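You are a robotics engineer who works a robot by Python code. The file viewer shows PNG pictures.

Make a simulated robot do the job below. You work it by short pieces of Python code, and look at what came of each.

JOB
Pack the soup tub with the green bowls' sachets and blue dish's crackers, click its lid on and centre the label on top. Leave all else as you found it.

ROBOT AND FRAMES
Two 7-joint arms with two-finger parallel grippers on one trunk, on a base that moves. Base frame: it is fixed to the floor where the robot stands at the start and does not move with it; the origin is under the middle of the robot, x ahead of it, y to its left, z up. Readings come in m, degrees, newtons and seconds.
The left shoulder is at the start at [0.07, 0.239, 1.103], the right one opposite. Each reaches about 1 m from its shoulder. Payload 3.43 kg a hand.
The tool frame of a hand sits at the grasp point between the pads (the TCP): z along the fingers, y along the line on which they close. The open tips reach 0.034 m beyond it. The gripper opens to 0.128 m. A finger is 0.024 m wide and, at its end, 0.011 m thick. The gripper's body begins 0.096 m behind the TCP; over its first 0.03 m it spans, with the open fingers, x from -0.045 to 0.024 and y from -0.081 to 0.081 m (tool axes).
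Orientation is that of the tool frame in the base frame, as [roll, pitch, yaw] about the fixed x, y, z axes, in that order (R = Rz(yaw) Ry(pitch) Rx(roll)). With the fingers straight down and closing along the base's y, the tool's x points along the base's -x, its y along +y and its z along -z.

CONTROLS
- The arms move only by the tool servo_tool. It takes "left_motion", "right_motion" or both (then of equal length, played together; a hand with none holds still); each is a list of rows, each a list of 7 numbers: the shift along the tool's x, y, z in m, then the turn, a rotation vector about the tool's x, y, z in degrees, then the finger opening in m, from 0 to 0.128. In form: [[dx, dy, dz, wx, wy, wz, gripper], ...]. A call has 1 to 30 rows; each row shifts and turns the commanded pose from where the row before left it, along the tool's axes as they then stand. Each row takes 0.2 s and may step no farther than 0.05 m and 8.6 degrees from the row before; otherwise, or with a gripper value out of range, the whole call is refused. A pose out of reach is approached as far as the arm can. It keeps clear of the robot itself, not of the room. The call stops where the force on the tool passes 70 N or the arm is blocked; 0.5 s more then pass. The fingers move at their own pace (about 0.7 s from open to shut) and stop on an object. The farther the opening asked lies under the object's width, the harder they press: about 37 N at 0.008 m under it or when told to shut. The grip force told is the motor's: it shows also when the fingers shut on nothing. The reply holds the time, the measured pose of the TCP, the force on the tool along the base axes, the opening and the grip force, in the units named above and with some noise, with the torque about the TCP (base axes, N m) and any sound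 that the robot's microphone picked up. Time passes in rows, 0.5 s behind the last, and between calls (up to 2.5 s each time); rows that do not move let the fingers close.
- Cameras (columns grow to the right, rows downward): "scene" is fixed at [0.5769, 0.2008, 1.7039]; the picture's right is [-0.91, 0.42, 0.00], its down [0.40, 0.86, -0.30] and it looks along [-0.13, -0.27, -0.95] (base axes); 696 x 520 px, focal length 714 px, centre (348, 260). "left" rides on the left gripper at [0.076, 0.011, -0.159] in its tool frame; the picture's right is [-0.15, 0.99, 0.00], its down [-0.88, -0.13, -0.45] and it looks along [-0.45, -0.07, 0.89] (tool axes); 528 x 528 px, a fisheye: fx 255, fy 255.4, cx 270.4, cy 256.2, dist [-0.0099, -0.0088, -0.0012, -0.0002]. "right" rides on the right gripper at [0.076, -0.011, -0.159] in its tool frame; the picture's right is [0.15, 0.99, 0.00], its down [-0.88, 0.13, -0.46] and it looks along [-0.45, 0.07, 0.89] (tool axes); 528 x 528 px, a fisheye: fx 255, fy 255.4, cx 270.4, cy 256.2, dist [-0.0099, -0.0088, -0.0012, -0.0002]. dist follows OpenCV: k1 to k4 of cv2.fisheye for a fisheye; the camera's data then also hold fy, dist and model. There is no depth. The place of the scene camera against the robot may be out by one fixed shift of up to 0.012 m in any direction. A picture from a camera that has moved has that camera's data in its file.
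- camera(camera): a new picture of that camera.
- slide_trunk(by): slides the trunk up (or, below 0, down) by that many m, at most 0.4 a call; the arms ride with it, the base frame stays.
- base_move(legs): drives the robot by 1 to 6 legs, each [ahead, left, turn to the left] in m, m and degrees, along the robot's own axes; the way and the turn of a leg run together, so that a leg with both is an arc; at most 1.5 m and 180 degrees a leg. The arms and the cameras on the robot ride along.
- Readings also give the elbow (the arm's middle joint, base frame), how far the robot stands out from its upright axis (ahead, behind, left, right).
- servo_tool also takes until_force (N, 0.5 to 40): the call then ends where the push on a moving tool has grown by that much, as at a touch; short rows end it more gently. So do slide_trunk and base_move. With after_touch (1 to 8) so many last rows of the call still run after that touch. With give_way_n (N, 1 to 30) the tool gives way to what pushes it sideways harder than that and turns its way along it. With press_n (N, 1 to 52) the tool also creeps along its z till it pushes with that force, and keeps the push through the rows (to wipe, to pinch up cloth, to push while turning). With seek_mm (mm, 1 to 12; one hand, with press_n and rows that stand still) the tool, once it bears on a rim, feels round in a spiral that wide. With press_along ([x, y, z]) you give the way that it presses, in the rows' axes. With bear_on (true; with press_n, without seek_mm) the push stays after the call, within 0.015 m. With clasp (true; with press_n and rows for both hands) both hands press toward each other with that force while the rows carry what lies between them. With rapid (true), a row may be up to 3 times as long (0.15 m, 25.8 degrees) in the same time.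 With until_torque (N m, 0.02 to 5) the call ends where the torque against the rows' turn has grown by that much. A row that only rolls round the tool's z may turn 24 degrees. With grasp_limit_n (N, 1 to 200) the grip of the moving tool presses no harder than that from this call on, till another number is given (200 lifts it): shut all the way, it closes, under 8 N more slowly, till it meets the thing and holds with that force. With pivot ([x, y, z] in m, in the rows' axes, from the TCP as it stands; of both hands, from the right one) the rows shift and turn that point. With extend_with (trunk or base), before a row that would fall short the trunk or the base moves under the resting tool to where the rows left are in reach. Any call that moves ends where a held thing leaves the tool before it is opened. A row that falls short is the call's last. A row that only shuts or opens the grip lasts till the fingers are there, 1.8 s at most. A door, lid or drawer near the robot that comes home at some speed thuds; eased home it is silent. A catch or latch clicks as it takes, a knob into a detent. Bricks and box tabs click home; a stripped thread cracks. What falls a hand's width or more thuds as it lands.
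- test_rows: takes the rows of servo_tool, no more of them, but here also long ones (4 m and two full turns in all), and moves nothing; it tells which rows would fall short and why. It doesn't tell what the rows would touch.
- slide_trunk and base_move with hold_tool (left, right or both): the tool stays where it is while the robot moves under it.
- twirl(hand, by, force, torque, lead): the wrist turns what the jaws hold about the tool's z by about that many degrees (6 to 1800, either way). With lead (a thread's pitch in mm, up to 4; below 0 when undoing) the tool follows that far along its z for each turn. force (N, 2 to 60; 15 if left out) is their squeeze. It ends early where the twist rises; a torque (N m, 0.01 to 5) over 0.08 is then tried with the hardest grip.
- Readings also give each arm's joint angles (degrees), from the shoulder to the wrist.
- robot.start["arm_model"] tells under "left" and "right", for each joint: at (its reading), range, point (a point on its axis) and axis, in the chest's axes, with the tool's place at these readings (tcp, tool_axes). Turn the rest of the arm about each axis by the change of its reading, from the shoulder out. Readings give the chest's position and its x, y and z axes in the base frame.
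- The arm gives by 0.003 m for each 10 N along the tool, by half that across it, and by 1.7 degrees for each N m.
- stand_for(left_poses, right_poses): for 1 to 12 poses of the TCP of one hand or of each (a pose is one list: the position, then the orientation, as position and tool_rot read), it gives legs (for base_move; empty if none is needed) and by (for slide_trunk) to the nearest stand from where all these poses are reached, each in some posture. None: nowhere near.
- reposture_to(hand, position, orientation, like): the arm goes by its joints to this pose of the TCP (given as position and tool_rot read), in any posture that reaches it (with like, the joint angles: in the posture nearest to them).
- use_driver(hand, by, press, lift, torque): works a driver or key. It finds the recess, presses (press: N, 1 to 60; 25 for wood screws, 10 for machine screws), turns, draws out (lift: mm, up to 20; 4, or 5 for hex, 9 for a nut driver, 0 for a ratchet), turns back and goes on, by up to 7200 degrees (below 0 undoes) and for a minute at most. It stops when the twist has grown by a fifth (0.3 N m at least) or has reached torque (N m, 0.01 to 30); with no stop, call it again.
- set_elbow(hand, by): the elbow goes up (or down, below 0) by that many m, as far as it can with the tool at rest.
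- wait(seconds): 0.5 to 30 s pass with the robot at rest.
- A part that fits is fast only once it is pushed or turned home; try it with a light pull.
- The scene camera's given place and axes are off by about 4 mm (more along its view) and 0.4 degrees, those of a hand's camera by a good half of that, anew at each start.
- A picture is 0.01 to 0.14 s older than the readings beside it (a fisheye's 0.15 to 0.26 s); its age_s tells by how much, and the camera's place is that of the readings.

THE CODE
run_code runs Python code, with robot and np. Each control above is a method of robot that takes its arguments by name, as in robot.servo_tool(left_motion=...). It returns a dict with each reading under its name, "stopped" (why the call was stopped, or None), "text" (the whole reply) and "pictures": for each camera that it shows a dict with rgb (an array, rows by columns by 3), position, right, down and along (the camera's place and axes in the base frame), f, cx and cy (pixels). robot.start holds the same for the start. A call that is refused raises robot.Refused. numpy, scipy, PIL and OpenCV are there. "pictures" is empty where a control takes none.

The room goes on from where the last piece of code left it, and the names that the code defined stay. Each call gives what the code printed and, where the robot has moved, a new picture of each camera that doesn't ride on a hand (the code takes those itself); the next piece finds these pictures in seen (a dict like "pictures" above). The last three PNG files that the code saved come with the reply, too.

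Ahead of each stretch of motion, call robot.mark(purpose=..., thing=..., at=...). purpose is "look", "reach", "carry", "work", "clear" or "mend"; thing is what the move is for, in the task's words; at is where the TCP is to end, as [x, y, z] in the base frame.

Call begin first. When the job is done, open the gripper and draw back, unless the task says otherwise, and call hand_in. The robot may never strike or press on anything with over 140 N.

Request:
begin()

```text
The code runs in /workdir/runs/start0.
time_s: 0.0
left_position: [0.6308, 0.2242, 1.0089]
left_tool_rot: [-180.0, 0.0, -179.9]
left_contact_force: [0.0, -0.5, -0.6]
left_ft_torque: [-0.02, 0.01, -0.01]
left_gripper_width: 0.128
left_grip_force: 0.0
left_joint angles: [88.7, 36.0, -64.9, 94.0, 90.5, -114.2, 57.9]
left_elbow: [0.4337, 0.466, 1.1081]
right_position: [0.6905, -0.2748, 0.9442]
right_tool_rot: [-180.0, 0.1, 179.9]
right_contact_force: [0.2, -0.4, 0.1]
right_ft_torque: [0.02, 0.01, 0.0]
right_gripper_width: 0.1277
right_grip_force: 0.0
right_joint angles: [88.7, 38.1, -74.8, 82.5, -93.1, 104.0, -136.1]
right_elbow: [0.4301, -0.4789, 1.1041]
trunk travel left (down, up): [-0.583, 0.357]
robot x, y, heading: [0.0016, 0.0018, -0.2]
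stands out: [0.745, 0.299, 0.552, 0.561]
chest position: [0.005, -0.0006, 1.1026]
chest axes: [[1.0, 0.0, -0.0048], [0.0, 1.0, 0.0001], [0.0048, -0.0001, 1.0]]
at 0 s; pictures: scene
```

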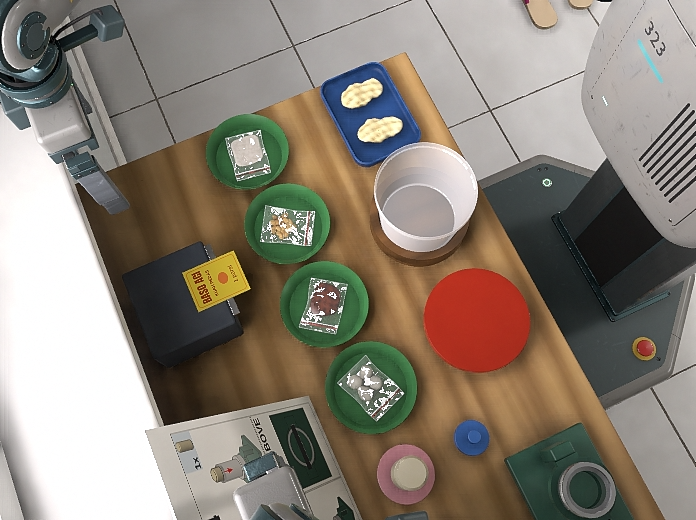

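```python
from PIL import Image
import cv2, json
print(robot.start.keys())
print(robot.start['arm_model'])
P={}
for c in ['scene','left','right']:
    r=robot.camera(camera=c)
    p=r['pictures'][c]; P[c]=p
    print(c,{k:v for k,v in p.items() if k!='rgb'})
    im=Image.fromarray(p['rgb']); im.resize((im.width*2,im.height*2),Image.LANCZOS).save(c+'.png')
print(r['text'])
```

```text
dict_keys(['stopped', 'text', 'time_s', 'left_position', 'left_tool_rot', 'left_contact_force', 'left_ft_torque', 'left_gripper_width', 'left_grip_force', 'left_joint angles', 'left_elbow', 'right_position', 'right_tool_rot', 'right_contact_force', 'right_ft_torque', 'right_gripper_width', 'right_grip_force', 'right_joint angles', 'right_elbow', 'trunk travel left (down, up)', 'robot x, y, heading', 'stands out', 'chest position', 'chest axes', 'pictures', 'arm_model'])
{'left': {'at': [88.72, 36.03, -64.91, 94.0, 90.46, -114.24, 57.87], 'range': [[-66.0, 170.0], [-23.0, 147.0], [-147.0, 147.0], [2.0, 144.0], [-164.0, 164.0], [-115.0, 115.0], [-172.0, 172.0]], 'point': [[0.0647, 0.1634, 0.0007], [0.0647, 0.2396, 0.0006], [0.1687, 0.3152, -0.0012], [0.4288, 0.4676, 0.0081], [0.5083, 0.402, 0.0532], [0.6187, 0.2254, 0.1482], [0.6191, 0.2254, 0.0932]], 'axis': [[0.0, -1.0, 0.0001], [0.0175, 0.0001, 0.9998], [-0.8086, -0.5882, 0.0142], [0.2335, -0.3431, -0.9098], [-0.4823, 0.7716, -0.4147], [-0.8462, -0.5328, -0.0074], [-0.0087, -0.0001, 1.0]], 'slides': [False, False, False, False, False, False, False], 'tcp': [0.6207, 0.2254, -0.0878], 'tool_axes': [[-1.0, -0.0012, -0.0087], [-0.0012, 1.0, 0.0001], [0.0087, 0.0001, -1.0]]}, 'right': {'at': [88.72, 38.08, -74.78, 82.47, -93.13, 104.0, -136.12], 'range': [[-66.0, 170.0], [-23.0, 147.0], [-147.0, 147.0], [2.0, 144.0], [-164.0, 164.0], [-115.0, 115.0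], [-172.0, 172.0]], 'point': [[0.0647, -0.1631, 0.0007], [0.0647, -0.2393, 0.0007], [0.1659, -0.3186, -0.0011], [0.4215, -0.4787, 0.003], [0.5195, -0.4295, 0.0282], [0.6792, -0.2756, 0.0849], [0.6797, -0.2757, 0.0299]], 'axis': [[0.0, -1.0, 0.0001], [-0.0177, -0.0001, -0.9998], [0.787, -0.6167, -0.0138], [-0.1448, -0.2065, 0.9677], [0.6976, 0.6723, 0.2478], [-0.6927, 0.7212, -0.0062], [0.0088, -0.0002, -1.0]], 'slides': [False, False, False, False, False, False, False], 'tcp': [0.6813, -0.2757, -0.1511], 'tool_axes': [[-1.0, 0.0005, -0.0088], [0.0005, 1.0, -0.0002], [0.0088, -0.0002, -1.0]]}}
scene {'position': array([0.5769, 0.2008, 1.7039]), 'right': array([-0.9068,  0.4216,  0.    ]), 'down': array([ 0.402 ,  0.8646, -0.3014]), 'along': array([-0.1271, -0.2733, -0.9535]), 'f': 714.3, 'cx': 348.0, 'cy': 260.0, 'age_s': 0.049}
left {'position': array([0.5547, 0.2374, 1.1671]), 'right': array([0.1461, 0.9893, 0.    ]), 'down': array([ 0.8804, -0.13  ,  0.4561]), 'along': array([ 0.4512, -0.0666, -0.8899]), 'f': 255.0, 'cx': 270.4, 'cy': 256.2, 'fy': 255.4, 'dist': array([-0.0099, -0.0088, -0.0012, -0.0002]), 'model': 'fisheye', 'age_s': 0.185}
right {'position': array([ 0.6147, -0.2878,  1.1032]), 'right': array([-0.1453,  0.9894, -0.0011]), 'down': array([0.8813, 0.13  , 0.4543]), 'along': array([ 0.4496,  0.0651, -0.8909]), 'f': 255.0, 'cx': 270.4, 'cy': 256.2, 'fy': 255.4, 'dist': array([-0.0099, -0.0088, -0.0012, -0.0002]), 'model': 'fisheye', 'age_s': 0.209}
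taken
at 0 s; pictures: scene.png, left.png, right.png
```

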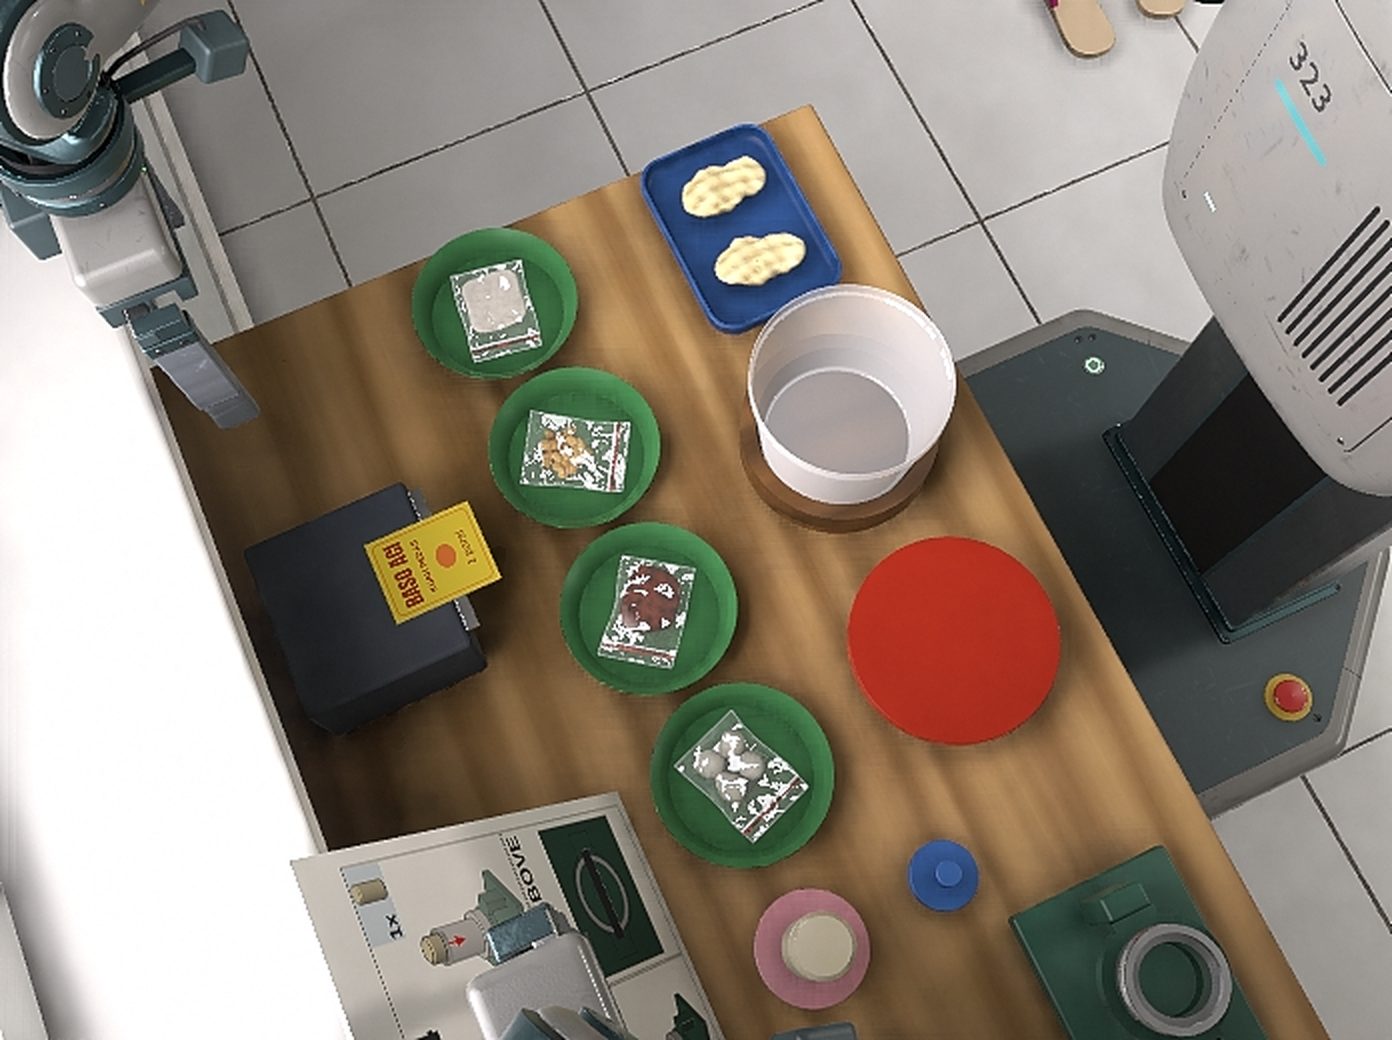

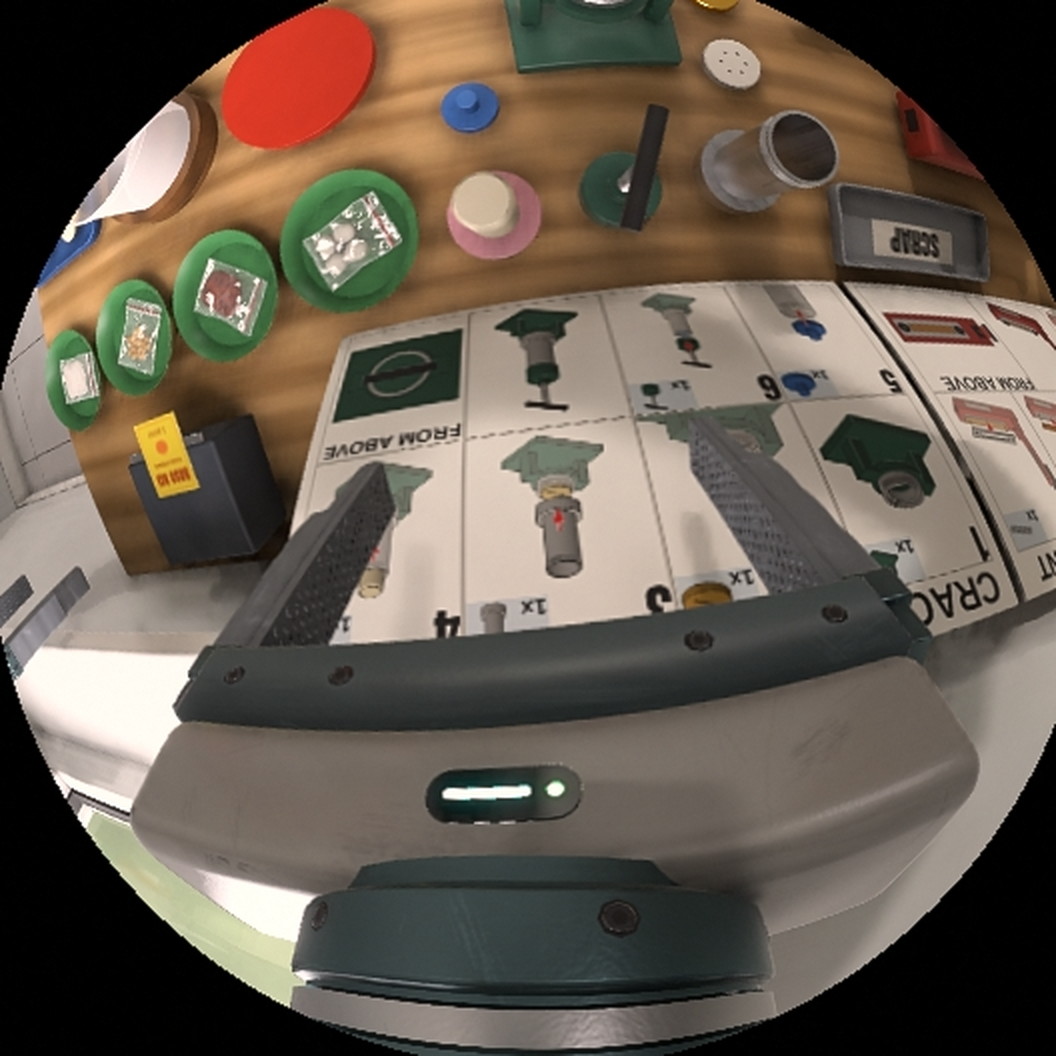

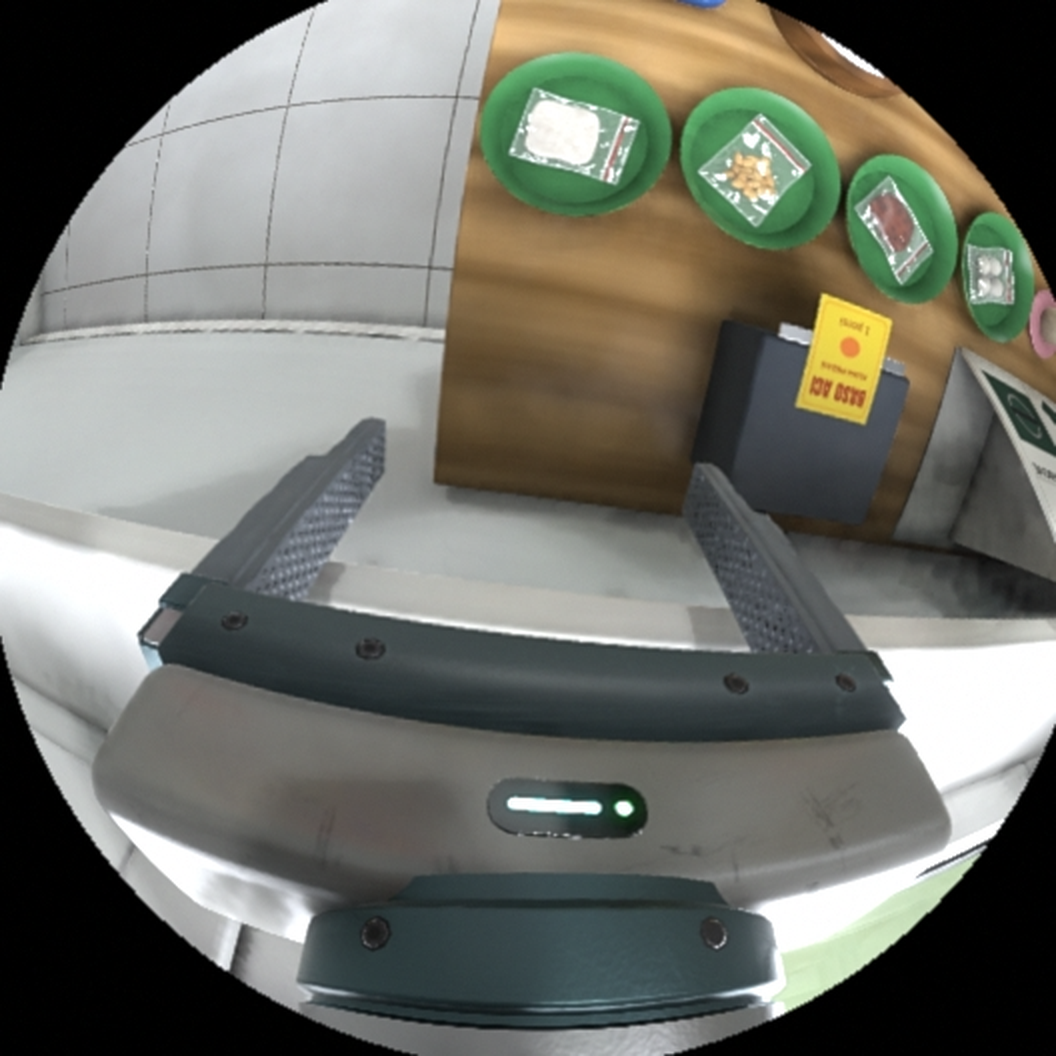

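```python
from scipy.spatial.transform import Rotation as Rot
from scipy.optimize import least_squares
def ray(p,u,v):
    x=(u-p['cx'])/p['f']; y=(v-p['cy'])/p.get('fy',p['f'])
    if p.get('model')=='fisheye':
        td=np.hypot(x,y); k=p['dist']; t=td
        for _ in range(20):
            t=t-(t*(1+k[0]*t**2+k[1]*t**4+k[2]*t**6+k[3]*t**8)-td)/(1+3*k[0]*t**2+5*k[1]*t**4+7*k[2]*t**6+9*k[3]*t**8)
        s=np.sin(t)/max(td,1e-9); d=np.array([x*s,y*s,np.cos(t)])
    else: d=np.array([x,y,1.])
    w=d[0]*np.array(p['right'])+d[1]*np.array(p['down'])+d[2]*np.array(p['along'])
    return w/np.linalg.norm(w)
def proj(p,X):
    X=np.asarray(X,float); d=X-np.array(p['position'])
    x=d@np.array(p['right']);y=d@np.array(p['down']);z=d@np.array(p['along'])
    if p.get('model')=='fisheye':
        r=np.hypot(x,y); t=np.arctan2(r,z);k=p['dist']
        td=t*(1+k[0]*t**2+k[1]*t**4+k[2]*t**6+k[3]*t**8)
        return np.stack([p['cx']+p['f']*td*x/r,p['cy']+p['fy']*td*y/r],-1)
    return np.stack([p['cx']+p['f']*x/z,p['cy']+p['f']*y/z],-1)
def onz(p,u,v,z):
    d=ray(p,u,v);o=np.array(p['position']);return o+d*(z-o[2])/d[2]
def tri(obs):
    A=np.zeros((3,3));b=np.zeros(3)
    for p,u,v in obs:
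        d=ray(p,u,v);M=np.eye(3)-np.outer(d,d);A+=M;b+=M@np.array(p['position'])
    X=np.linalg.solve(A,b)
    return X.round(4),[np.round(proj(p,X)-[u,v],1).tolist() for p,u,v in obs]
def snap(c,n=4):
    ims=[]
    for i in range(n):
        p=robot.camera(camera=c)['pictures'][c]; ims.append(p['rgb'].astype(float))
    p=dict(p); p['rgb']=np.mean(ims,0).round().astype(np.uint8); return p
from PIL import ImageDraw
def crop(p,box,name,s=6,grid=True,pts=None):
    im=Image.fromarray(p['rgb']).crop(box); im=im.resize((im.width*s,im.height*s),Image.BICUBIC)
    d=ImageDraw.Draw(im)
    if grid:
        st=10 if s>=5 else (20 if s>=3 else 50)
        for u in range((box[0]//st+1)*st,box[2],st):
            x=(u-box[0]+.5)*s; d.line([(x,0),(x,8)],fill='cyan'); d.text((x-8,10),str(u),fill='cyan')
        for v in range((box[1]//st+1)*st,box[3],st):
            y=(v-box[1]+.5)*s; d.line([(0,y),(8,y)],fill='cyan'); d.text((10,y-5),str(v),fill='cyan')
    if pts is not None:
        for u,v in pts:
            x=(u-box[0]+.5)*s;y=(v-box[1]+.5)*s; d.ellipse([x-1.5,y-1.5,x+1.5,y+1.5],fill='magenta')
    im.save(name)
S0=snap('scene',6);L0=snap('left',6);R0=snap('right',6)
crop(S0,(110,220,280,380),'a.png',6)
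crop(R0,(335,130,475,275),'b.png',7)
crop(L0,(45,180,165,300),'c.png',8)
print(robot.camera(camera='scene')['text'])
```

```text
taken
at 0 s; pictures: a.png, b.png, c.png
```

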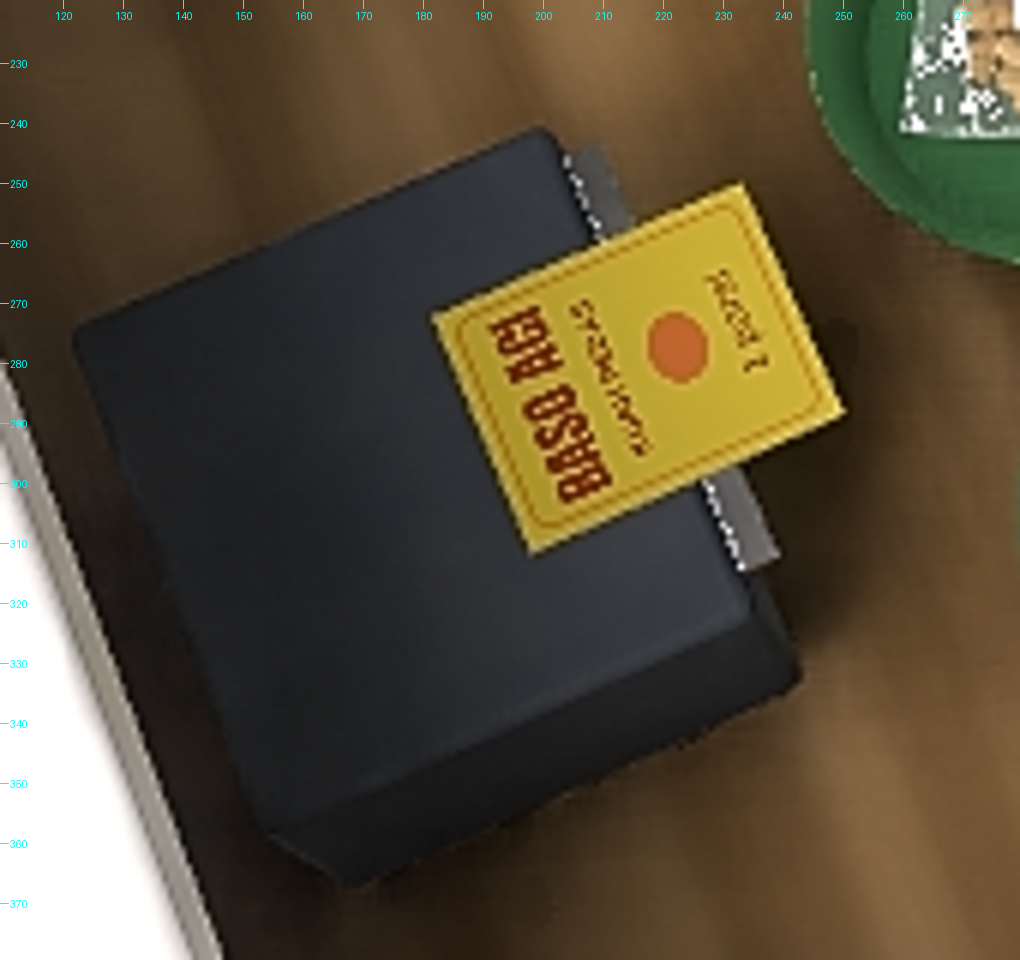

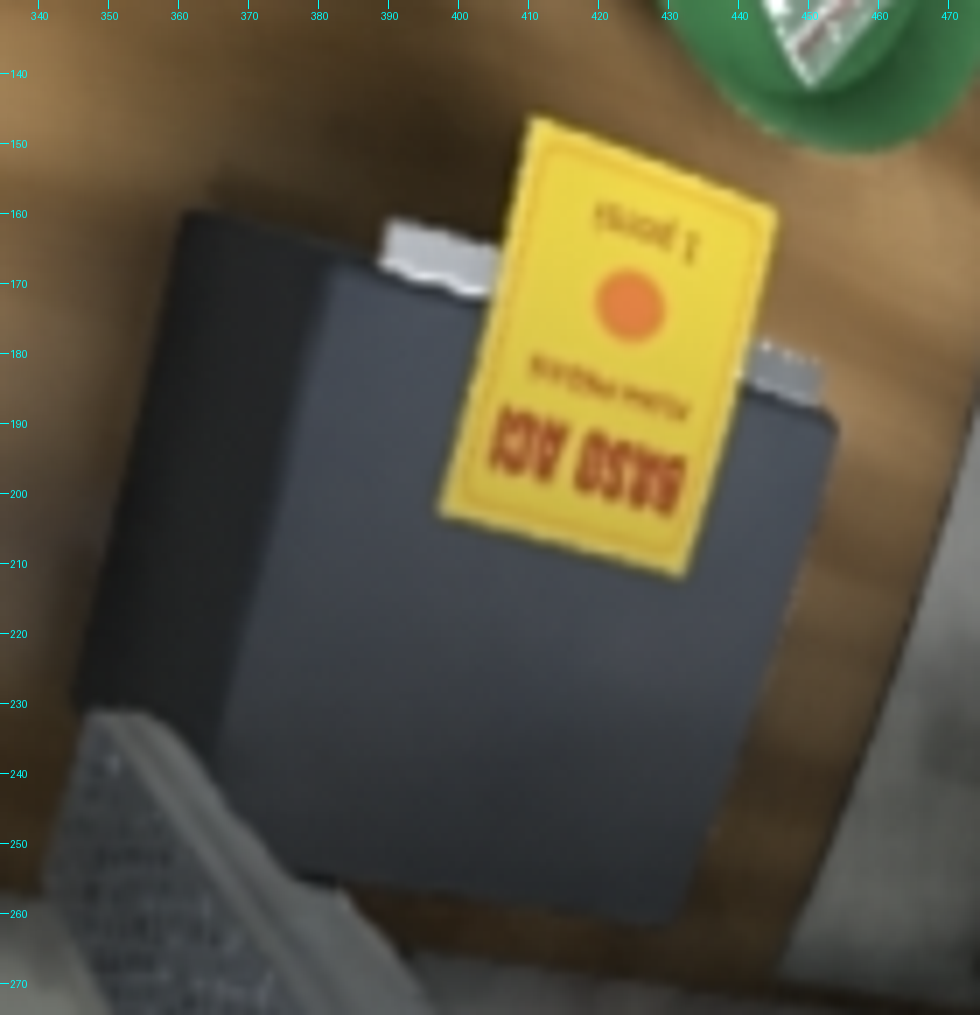

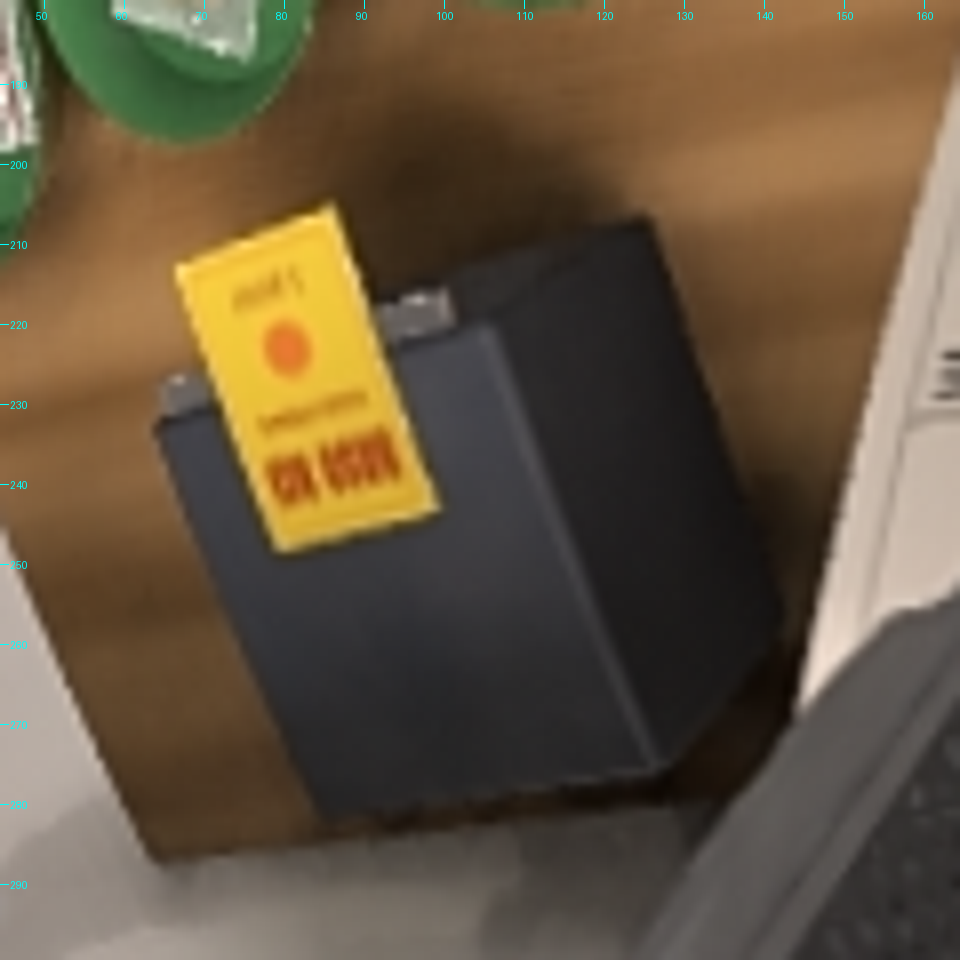

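```python
lab={'A':[(232.8,250),(410.3,146),(66.3,212.5)],'B':[(250.3,288),(445.5,159.5),(86,204.7)],'C':[(198,311.5),(432,212),(99.5,243.2)],'D':[(181.3,271.5),(397,202.8),(79,248.5)],'dot':[(222.5,277.3),(424.5,173.3),(80.4,223)]}
for k,v in lab.items():
    print(k,tri([(S0,*v[0]),(R0,*v[1]),(L0,*v[2])]), tri([(R0,*v[1]),(L0,*v[2])]))
print('table corner',tri([(R0,217.3,241),(L0,64,287.3)]))
crop(S0,(310,45,550,385),'a.png',4)
crop(L0,(10,0,215,160),'b.png',6)
crop(R0,(230,0,528,185),'c.png',5)
```

```text
A (array([ 0.5882, -0.1278,  0.8307]), [[-0.2, -2.7], [1.2, 0.2], [1.4, 0.1]]) (array([ 0.5877, -0.1303,  0.8319]), [[0.1, -0.7], [0.2, 0.4]])
B (array([ 0.5874, -0.0712,  0.831 ]), [[-0.3, -2.7], [1.0, 0.2], [1.6, 0.1]]) (array([ 0.587 , -0.0739,  0.8321]), [[0.1, -0.6], [0.2, 0.4]])
C (array([ 0.6586, -0.0706,  0.8311]), [[-0.2, -2.7], [0.9, -0.0], [1.6, 0.2]]) (array([ 0.658 , -0.0732,  0.8322]), [[0.1, -0.6], [0.1, 0.4]])
D (array([ 0.6589, -0.1279,  0.8317]), [[-0.3, -2.4], [1.0, -0.0], [1.3, 0.2]]) (array([ 0.6584, -0.1301,  0.8328]), [[0.1, -0.6], [0.1, 0.4]])
dot (array([ 0.6142, -0.0992,  0.8311]), [[-0.4, -2.6], [1.1, 0.2], [1.5, -0.0]]) (array([ 0.6139, -0.1018,  0.8323]), [[0.1, -0.5], [0.1, 0.3]])
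table corner (array([ 0.776 , -0.3455,  0.7547]), [[0.1, -0.5], [0.0, 0.3]])
at 0 s; pictures: a.png, b.png, c.png
```

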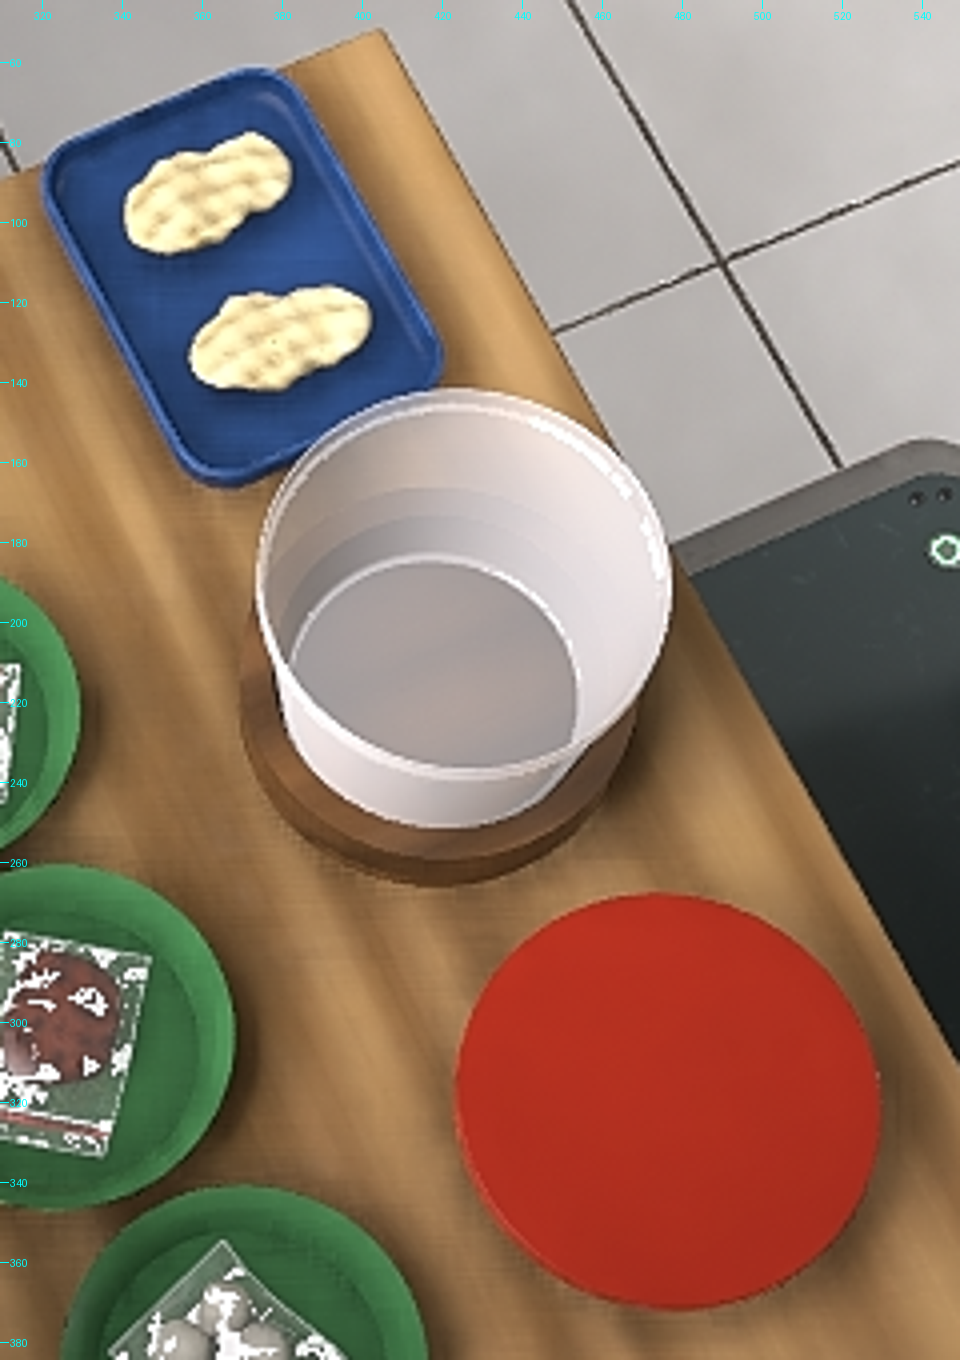

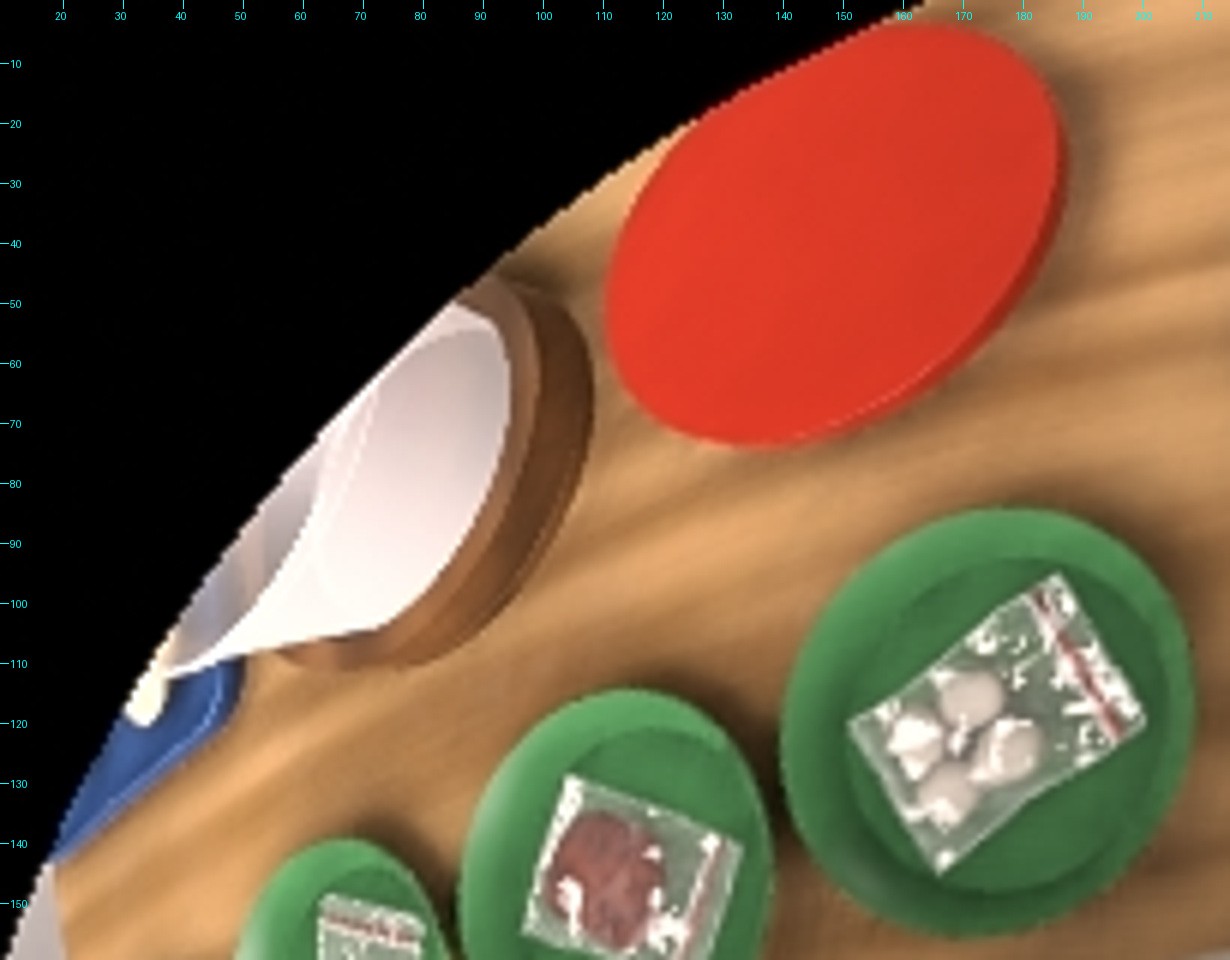

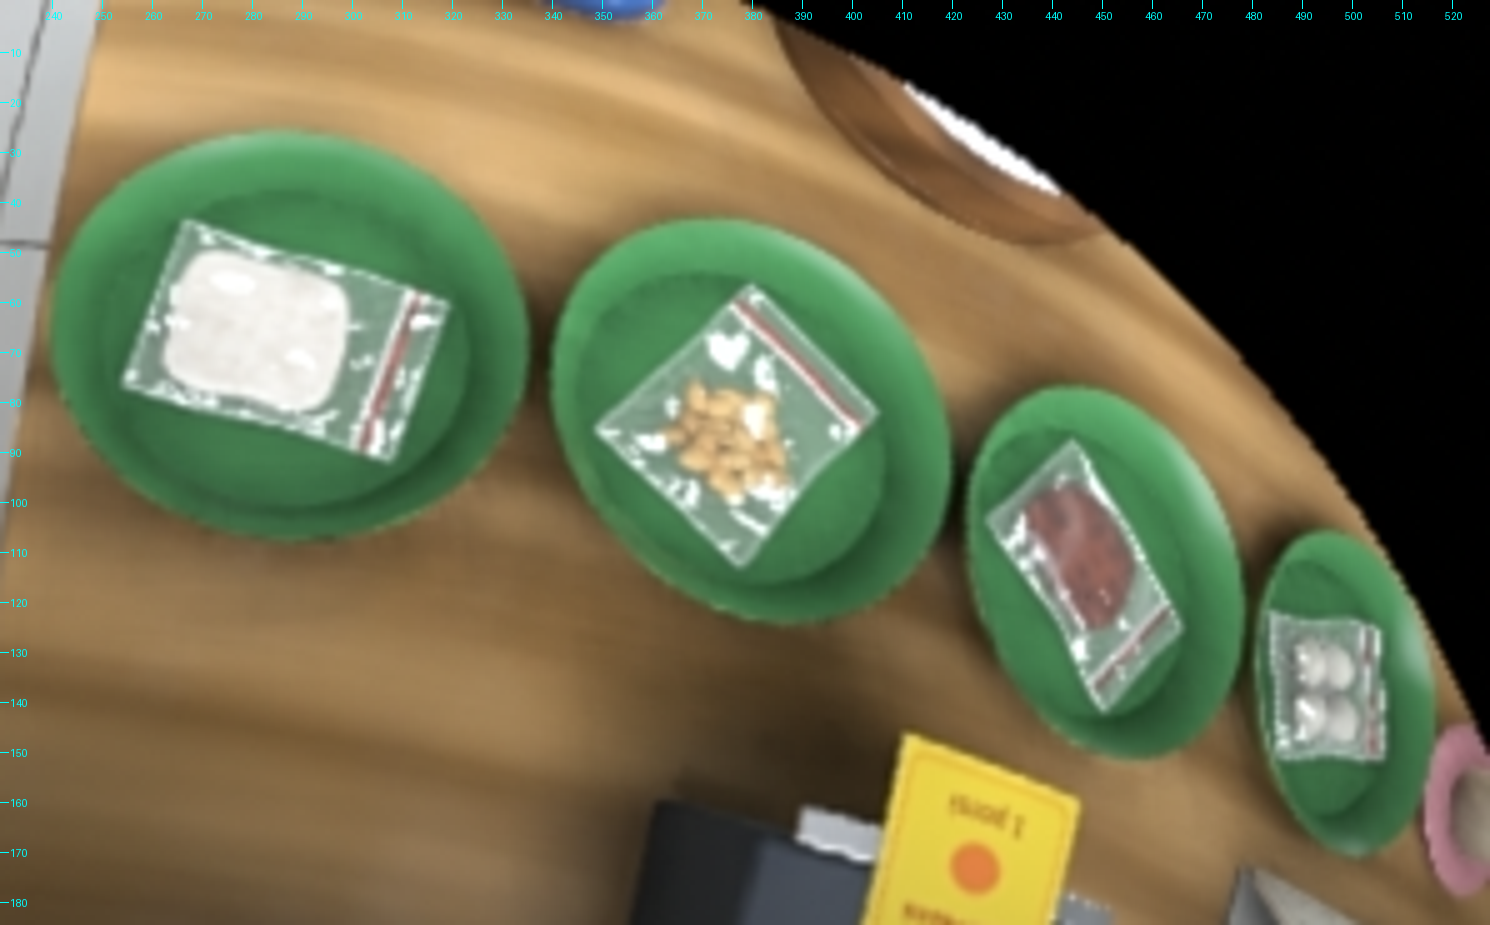

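```python
crop(S0,(195,105,345,275),'a.png',7)
crop(S0,(270,255,425,440),'b.png',7)
crop(L0,(15,105,150,225),'c.png',9)
```

```text
at 0 s; pictures: a.png, b.png, c.png
```

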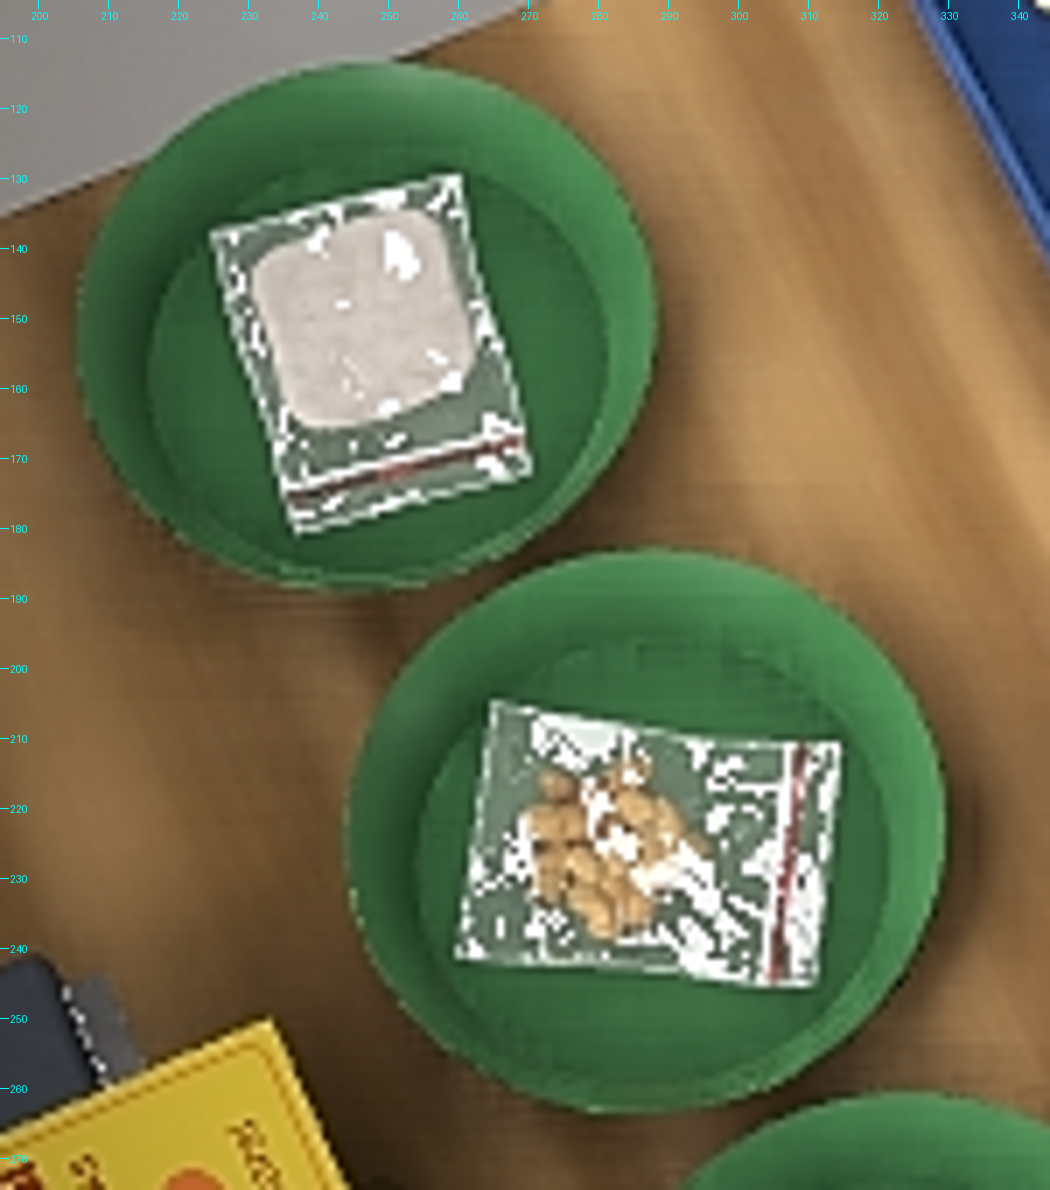

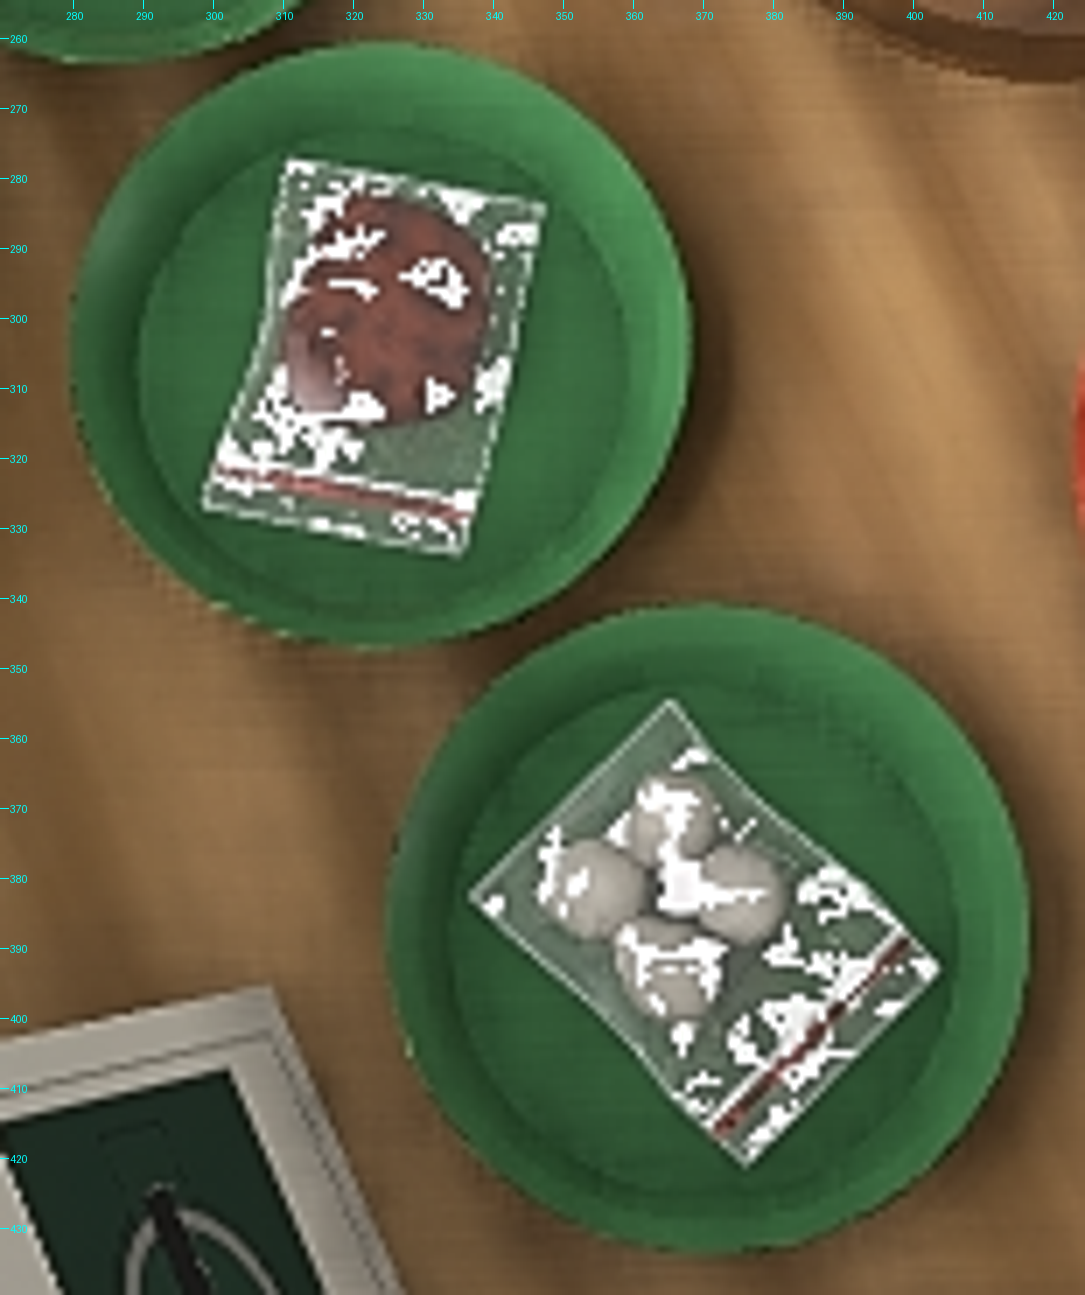

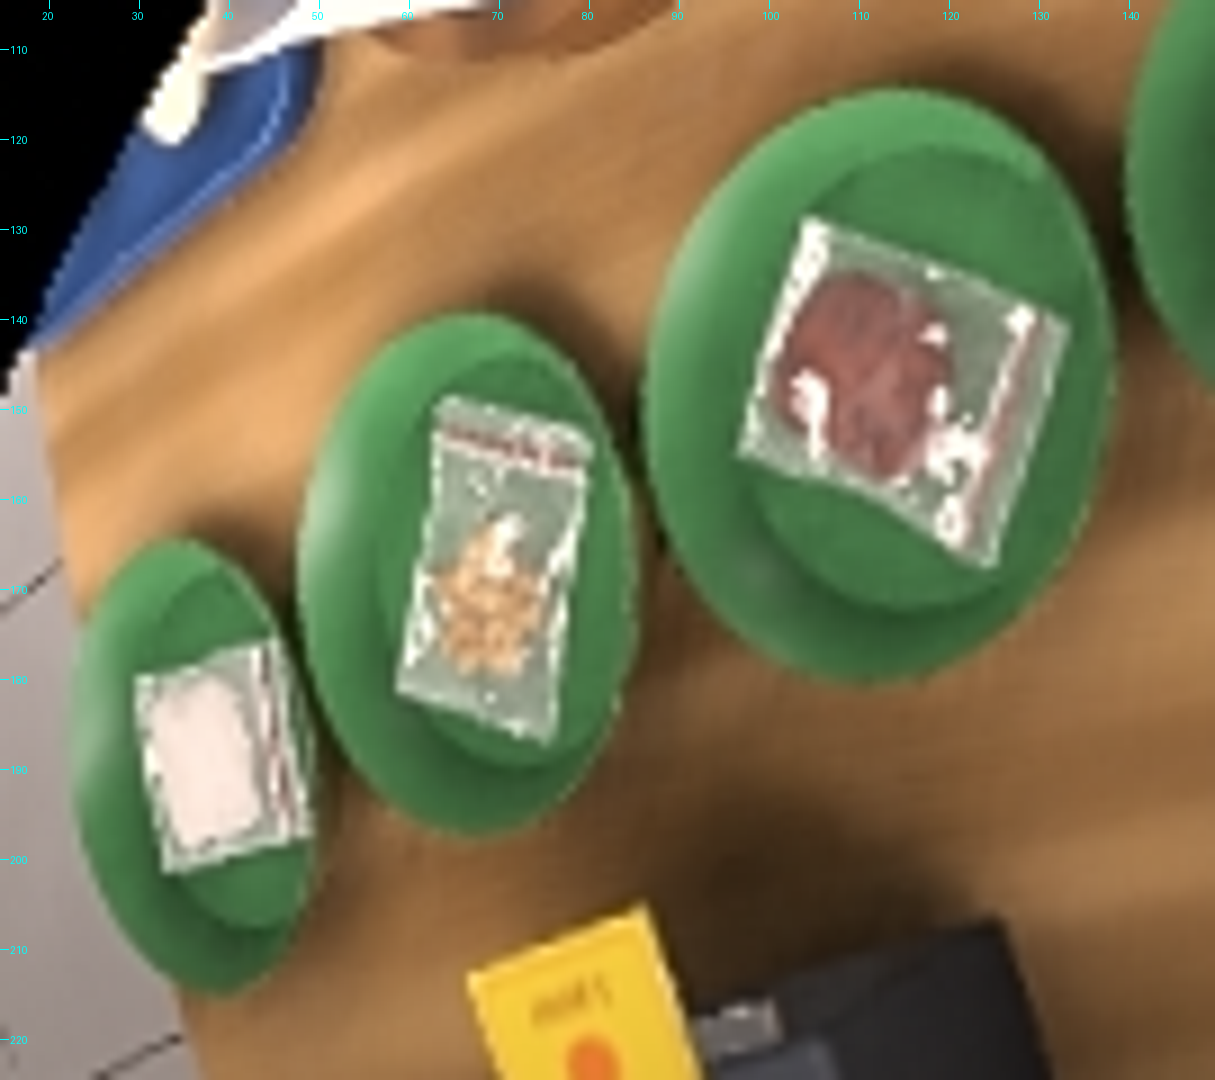

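```python
pts=dict(lab)
sach={1:[[(260.3,129.3),(270.6,172.3),(236.5,181),(224.3,137.5)],[(266.5,43.3),(319.5,60),(308.3,92),(253.8,76.5)],[(29.7,179.7),(45.7,175.3),(49.7,197.3),(33,201.7)]],
2:[[(314.7,210.3),(311,245.7),(259.3,241.7),(264.7,204.5)],[(380,56),(405.5,82),(377.7,113.3),(348.3,85.3)],[(63.5,148.3),(80.7,152.5),(75.7,187.5),(58.3,181)]],
3:[[(347.5,283.5),(335.7,334),(298,327),(310.3,276.7)],[(444,87),(466.3,125),(450.3,142.3),(426.5,103.3)],[(104,128.3),(133.3,140.3),(124.5,168),(96.3,155)]],
4:[[(403.7,392.7),(376,421.3),(336.3,382.3),(365,354.3)],[(505.7,124.7),(506.3,151.3),(484.5,151.3),(483.3,121.7)],[(186,95),(200.7,119.5),(166,145.3),(150.7,120)]]}
for k,v in sach.items():
    for i in range(4): pts[f's{k}{"abcd"[i]}']=[v[0][i],v[1][i],v[2][i]]
def adj(p,x):
    q=dict(p); Rm=Rot.from_rotvec(np.radians(x[3:6])).as_matrix()
    q['position']=np.array(p['position'])+x[:3]
    for k in ['right','down','along']: q[k]=Rm@np.array(p[k])
    return q
keys=list(pts)
X0=np.array([tri([(S0,*pts[k][0]),(R0,*pts[k][1]),(L0,*pts[k][2])])[0] for k in keys])
def res(x):
    cams=[adj(S0,x[:6]),adj(R0,x[6:12]),adj(L0,x[12:18])]; X=x[18:].reshape(-1,3)
    r=[((proj(c,X)-np.array([pts[k][i] for k in keys]))/0.35).ravel() for i,c in enumerate(cams)]
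    r+=[x[:3]/0.007,x[3:6]/0.3,x[6:9]/0.002,x[9:12]/0.2,x[12:15]/0.002,x[15:18]/0.2]
    return np.concatenate(r)
sol=least_squares(res,np.r_[np.zeros(18),X0.ravel()]); x=sol.x
print(x[:18].reshape(3,6).round(4),np.sqrt(np.mean(sol.fun**2)))
S1,R1,L1=adj(S0,x[:6]),adj(R0,x[6:12]),adj(L0,x[12:18])
XP=dict(zip(keys,x[18:].reshape(-1,3)))
for k in keys: print(k,XP[k].round(4))
for k in sach:
    c=np.array([XP[f's{k}{i}'] for i in 'abcd']); e1=(c[1]-c[0]+c[2]-c[3])/2; e2=(c[3]-c[0]+c[2]-c[1])/2
    print(k,c.mean(0).round(4),np.linalg.norm(e1).round(4),np.degrees(np.arctan2(e1[1],e1[0])).round(1),np.linalg.norm(e2).round(4),np.degrees(np.arctan2(e2[1],e2[0])).round(1))
print('table corner',tri([(R1,217.3,241),(L1,64,287.3)]))
def outline(p,seed,fn):
    a=p['rgb'].astype(float); a=cv2.resize(a,None,fx=4,fy=4,interpolation=cv2.INTER_CUBIC)
    m=fn(a[...,0],a[...,1],a[...,2]).astype(np.uint8)
    cs,_=cv2.findContours(m,cv2.RETR_EXTERNAL,cv2.CHAIN_APPROX_NONE)
    for c in cs:
        if cv2.pointPolygonTest(c,(seed[0]*4.,seed[1]*4.),False)>0: return (c[:,0,:]+.5)/4-.5
def circ(obs,x0,z=None):
    D=[(np.array(p['position']),np.array([ray(p,*q) for q in c])) for p,c in obs]
    def f(x):
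        zz=x[2] if z is None else z
        out=[]
        for o,d in D:
            X=o+d*((zz-o[2])/d[:,2:3]); out.append(np.hypot(X[:,0]-x[0],X[:,1]-x[1])-x[3])
        return np.concatenate(out)
    s=least_squares(f,x0,loss='cauchy',f_scale=0.0005); 
    if z is not None: s.x[2]=z
    return s.x.round(4),np.median(abs(s.fun)).round(5)
green=lambda r,g,b:(g>r*1.12)&(g>b*1.15)
red=lambda r,g,b:(r>g*2.2)&(r>80)
for k,v in sach.items():
    obs=[(p,outline(p,np.mean(v[i],0),green)[::6]) for i,p in enumerate([S1,R1,L1])]
    print('bowl',k,circ(obs,[*np.mean([XP[f's{k}{i}'] for i in 'abcd'],0)[:2],0.78,0.06]))
obs=[(S1,outline(S1,(477,320),red)[::6]),(L1,outline(L1,(150,40),red)[::6])]
print('lid',circ(obs,[0.32,0.06,0.77,0.07]))
```

```text
[[-1.800e-03 -7.600e-03 -4.000e-03 -6.730e-02  3.010e-02  3.061e-01]
 [-7.000e-04 -3.000e-04 -7.000e-04 -2.440e-02 -6.640e-02 -9.830e-02]
 [ 9.000e-04  9.000e-04  1.000e-03 -6.820e-02  4.960e-02  3.710e-02]] 0.42507380995366784
A [ 0.5885 -0.1311  0.832 ]
B [ 0.5875 -0.0748  0.8321]
C [ 0.6584 -0.0739  0.8321]
D [ 0.6588 -0.131   0.833 ]
dot [ 0.6143 -0.1025  0.8323]
s1a [ 0.4842 -0.3125  0.7637]
s1b [ 0.4971 -0.2422  0.7648]
s1c [ 0.5467 -0.2499  0.7643]
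s1d [ 0.5368 -0.3209  0.7658]
s2a [ 0.4637 -0.1617  0.7666]
s2b [ 0.4892 -0.1169  0.7641]
s2c [ 0.5518 -0.1523  0.7649]
s2d [ 0.5239 -0.1998  0.766 ]
s3a [ 0.4659 -0.0469  0.7639]
s3b [0.5092 0.0102 0.7641]
s3c [ 0.5512 -0.0193  0.7652]
s3d [ 0.5081 -0.0767  0.7646]
s4a [0.4609 0.1179 0.7648]
s4b [0.5088 0.1351 0.763 ]
s4c [0.535  0.0686 0.7626]
s4d [0.4852 0.051  0.7647]
1 [ 0.5162 -0.2814  0.7646] 0.0715 80.9 0.0517 -9.0
2 [ 0.5072 -0.1576  0.7654] 0.0533 60.0 0.0716 -30.9
3 [ 0.5086 -0.0332  0.7644] 0.0717 53.0 0.0515 -35.1
4 [0.4974 0.0932 0.7638] 0.0519 19.6 0.0713 -69.3
table corner (array([ 0.7764, -0.3461,  0.7551]), [[-0.0, 0.3], [-0.0, -0.1]])
Traceback (most recent call last):
  File "code5", line 50, in <module>
    obs=[(p,outline(p,np.mean(v[i],0),green)[::6]) for i,p in enumerate([S1,R1,L1])]
            ~~~~~~~~~~~~~~~~~~~~~~~~~~~~~~~~^^^^^
TypeError: 'NoneType' object is not subscriptable
at 0 s; pictures: none, as the robot has not moved
```

```python
green=lambda r,g,b:(g>r*1.12)&(g>b*1.05)
for k,v in sach.items():
    obs=[(p,outline(p,np.mean(v[i],0),green)) for i,p in enumerate([S1,R1,L1])]
    obs=[(p,c[::6]) for p,c in obs if c is not None]
    print('bowl',k,len(obs),circ(obs,[*np.mean([XP[f's{k}{i}'] for i in 'abcd'],0)[:2],0.78,0.06]))
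obs=[(S1,outline(S1,(477,320),red)[::6]),(L1,outline(L1,(150,40),red)[::6])]
print('lid',circ(obs,[0.32,0.06,0.77,0.07]))
crop(S1,(360,130,490,275),'a.png',8)
crop(L1,(25,30,125,125),'b.png',10)
crop(S1,(310,50,430,175),'c.png',8)
```

```text
bowl 1 2 (array([ 0.5159, -0.2816,  0.7773,  0.0591]), np.float64(0.00023))
bowl 2 3 (array([ 0.5072, -0.1575,  0.7767,  0.0593]), np.float64(0.00919))
bowl 3 3 (array([ 0.5069, -0.0323,  0.7758,  0.0593]), np.float64(0.01108))
bowl 4 3 (array([0.4971, 0.0932, 0.7749, 0.0592]), np.float64(0.00073))
lid (array([0.3372, 0.0739, 0.7935, 0.0688]), np.float64(0.00035))
at 0 s; pictures: a.png, b.png, c.png
```

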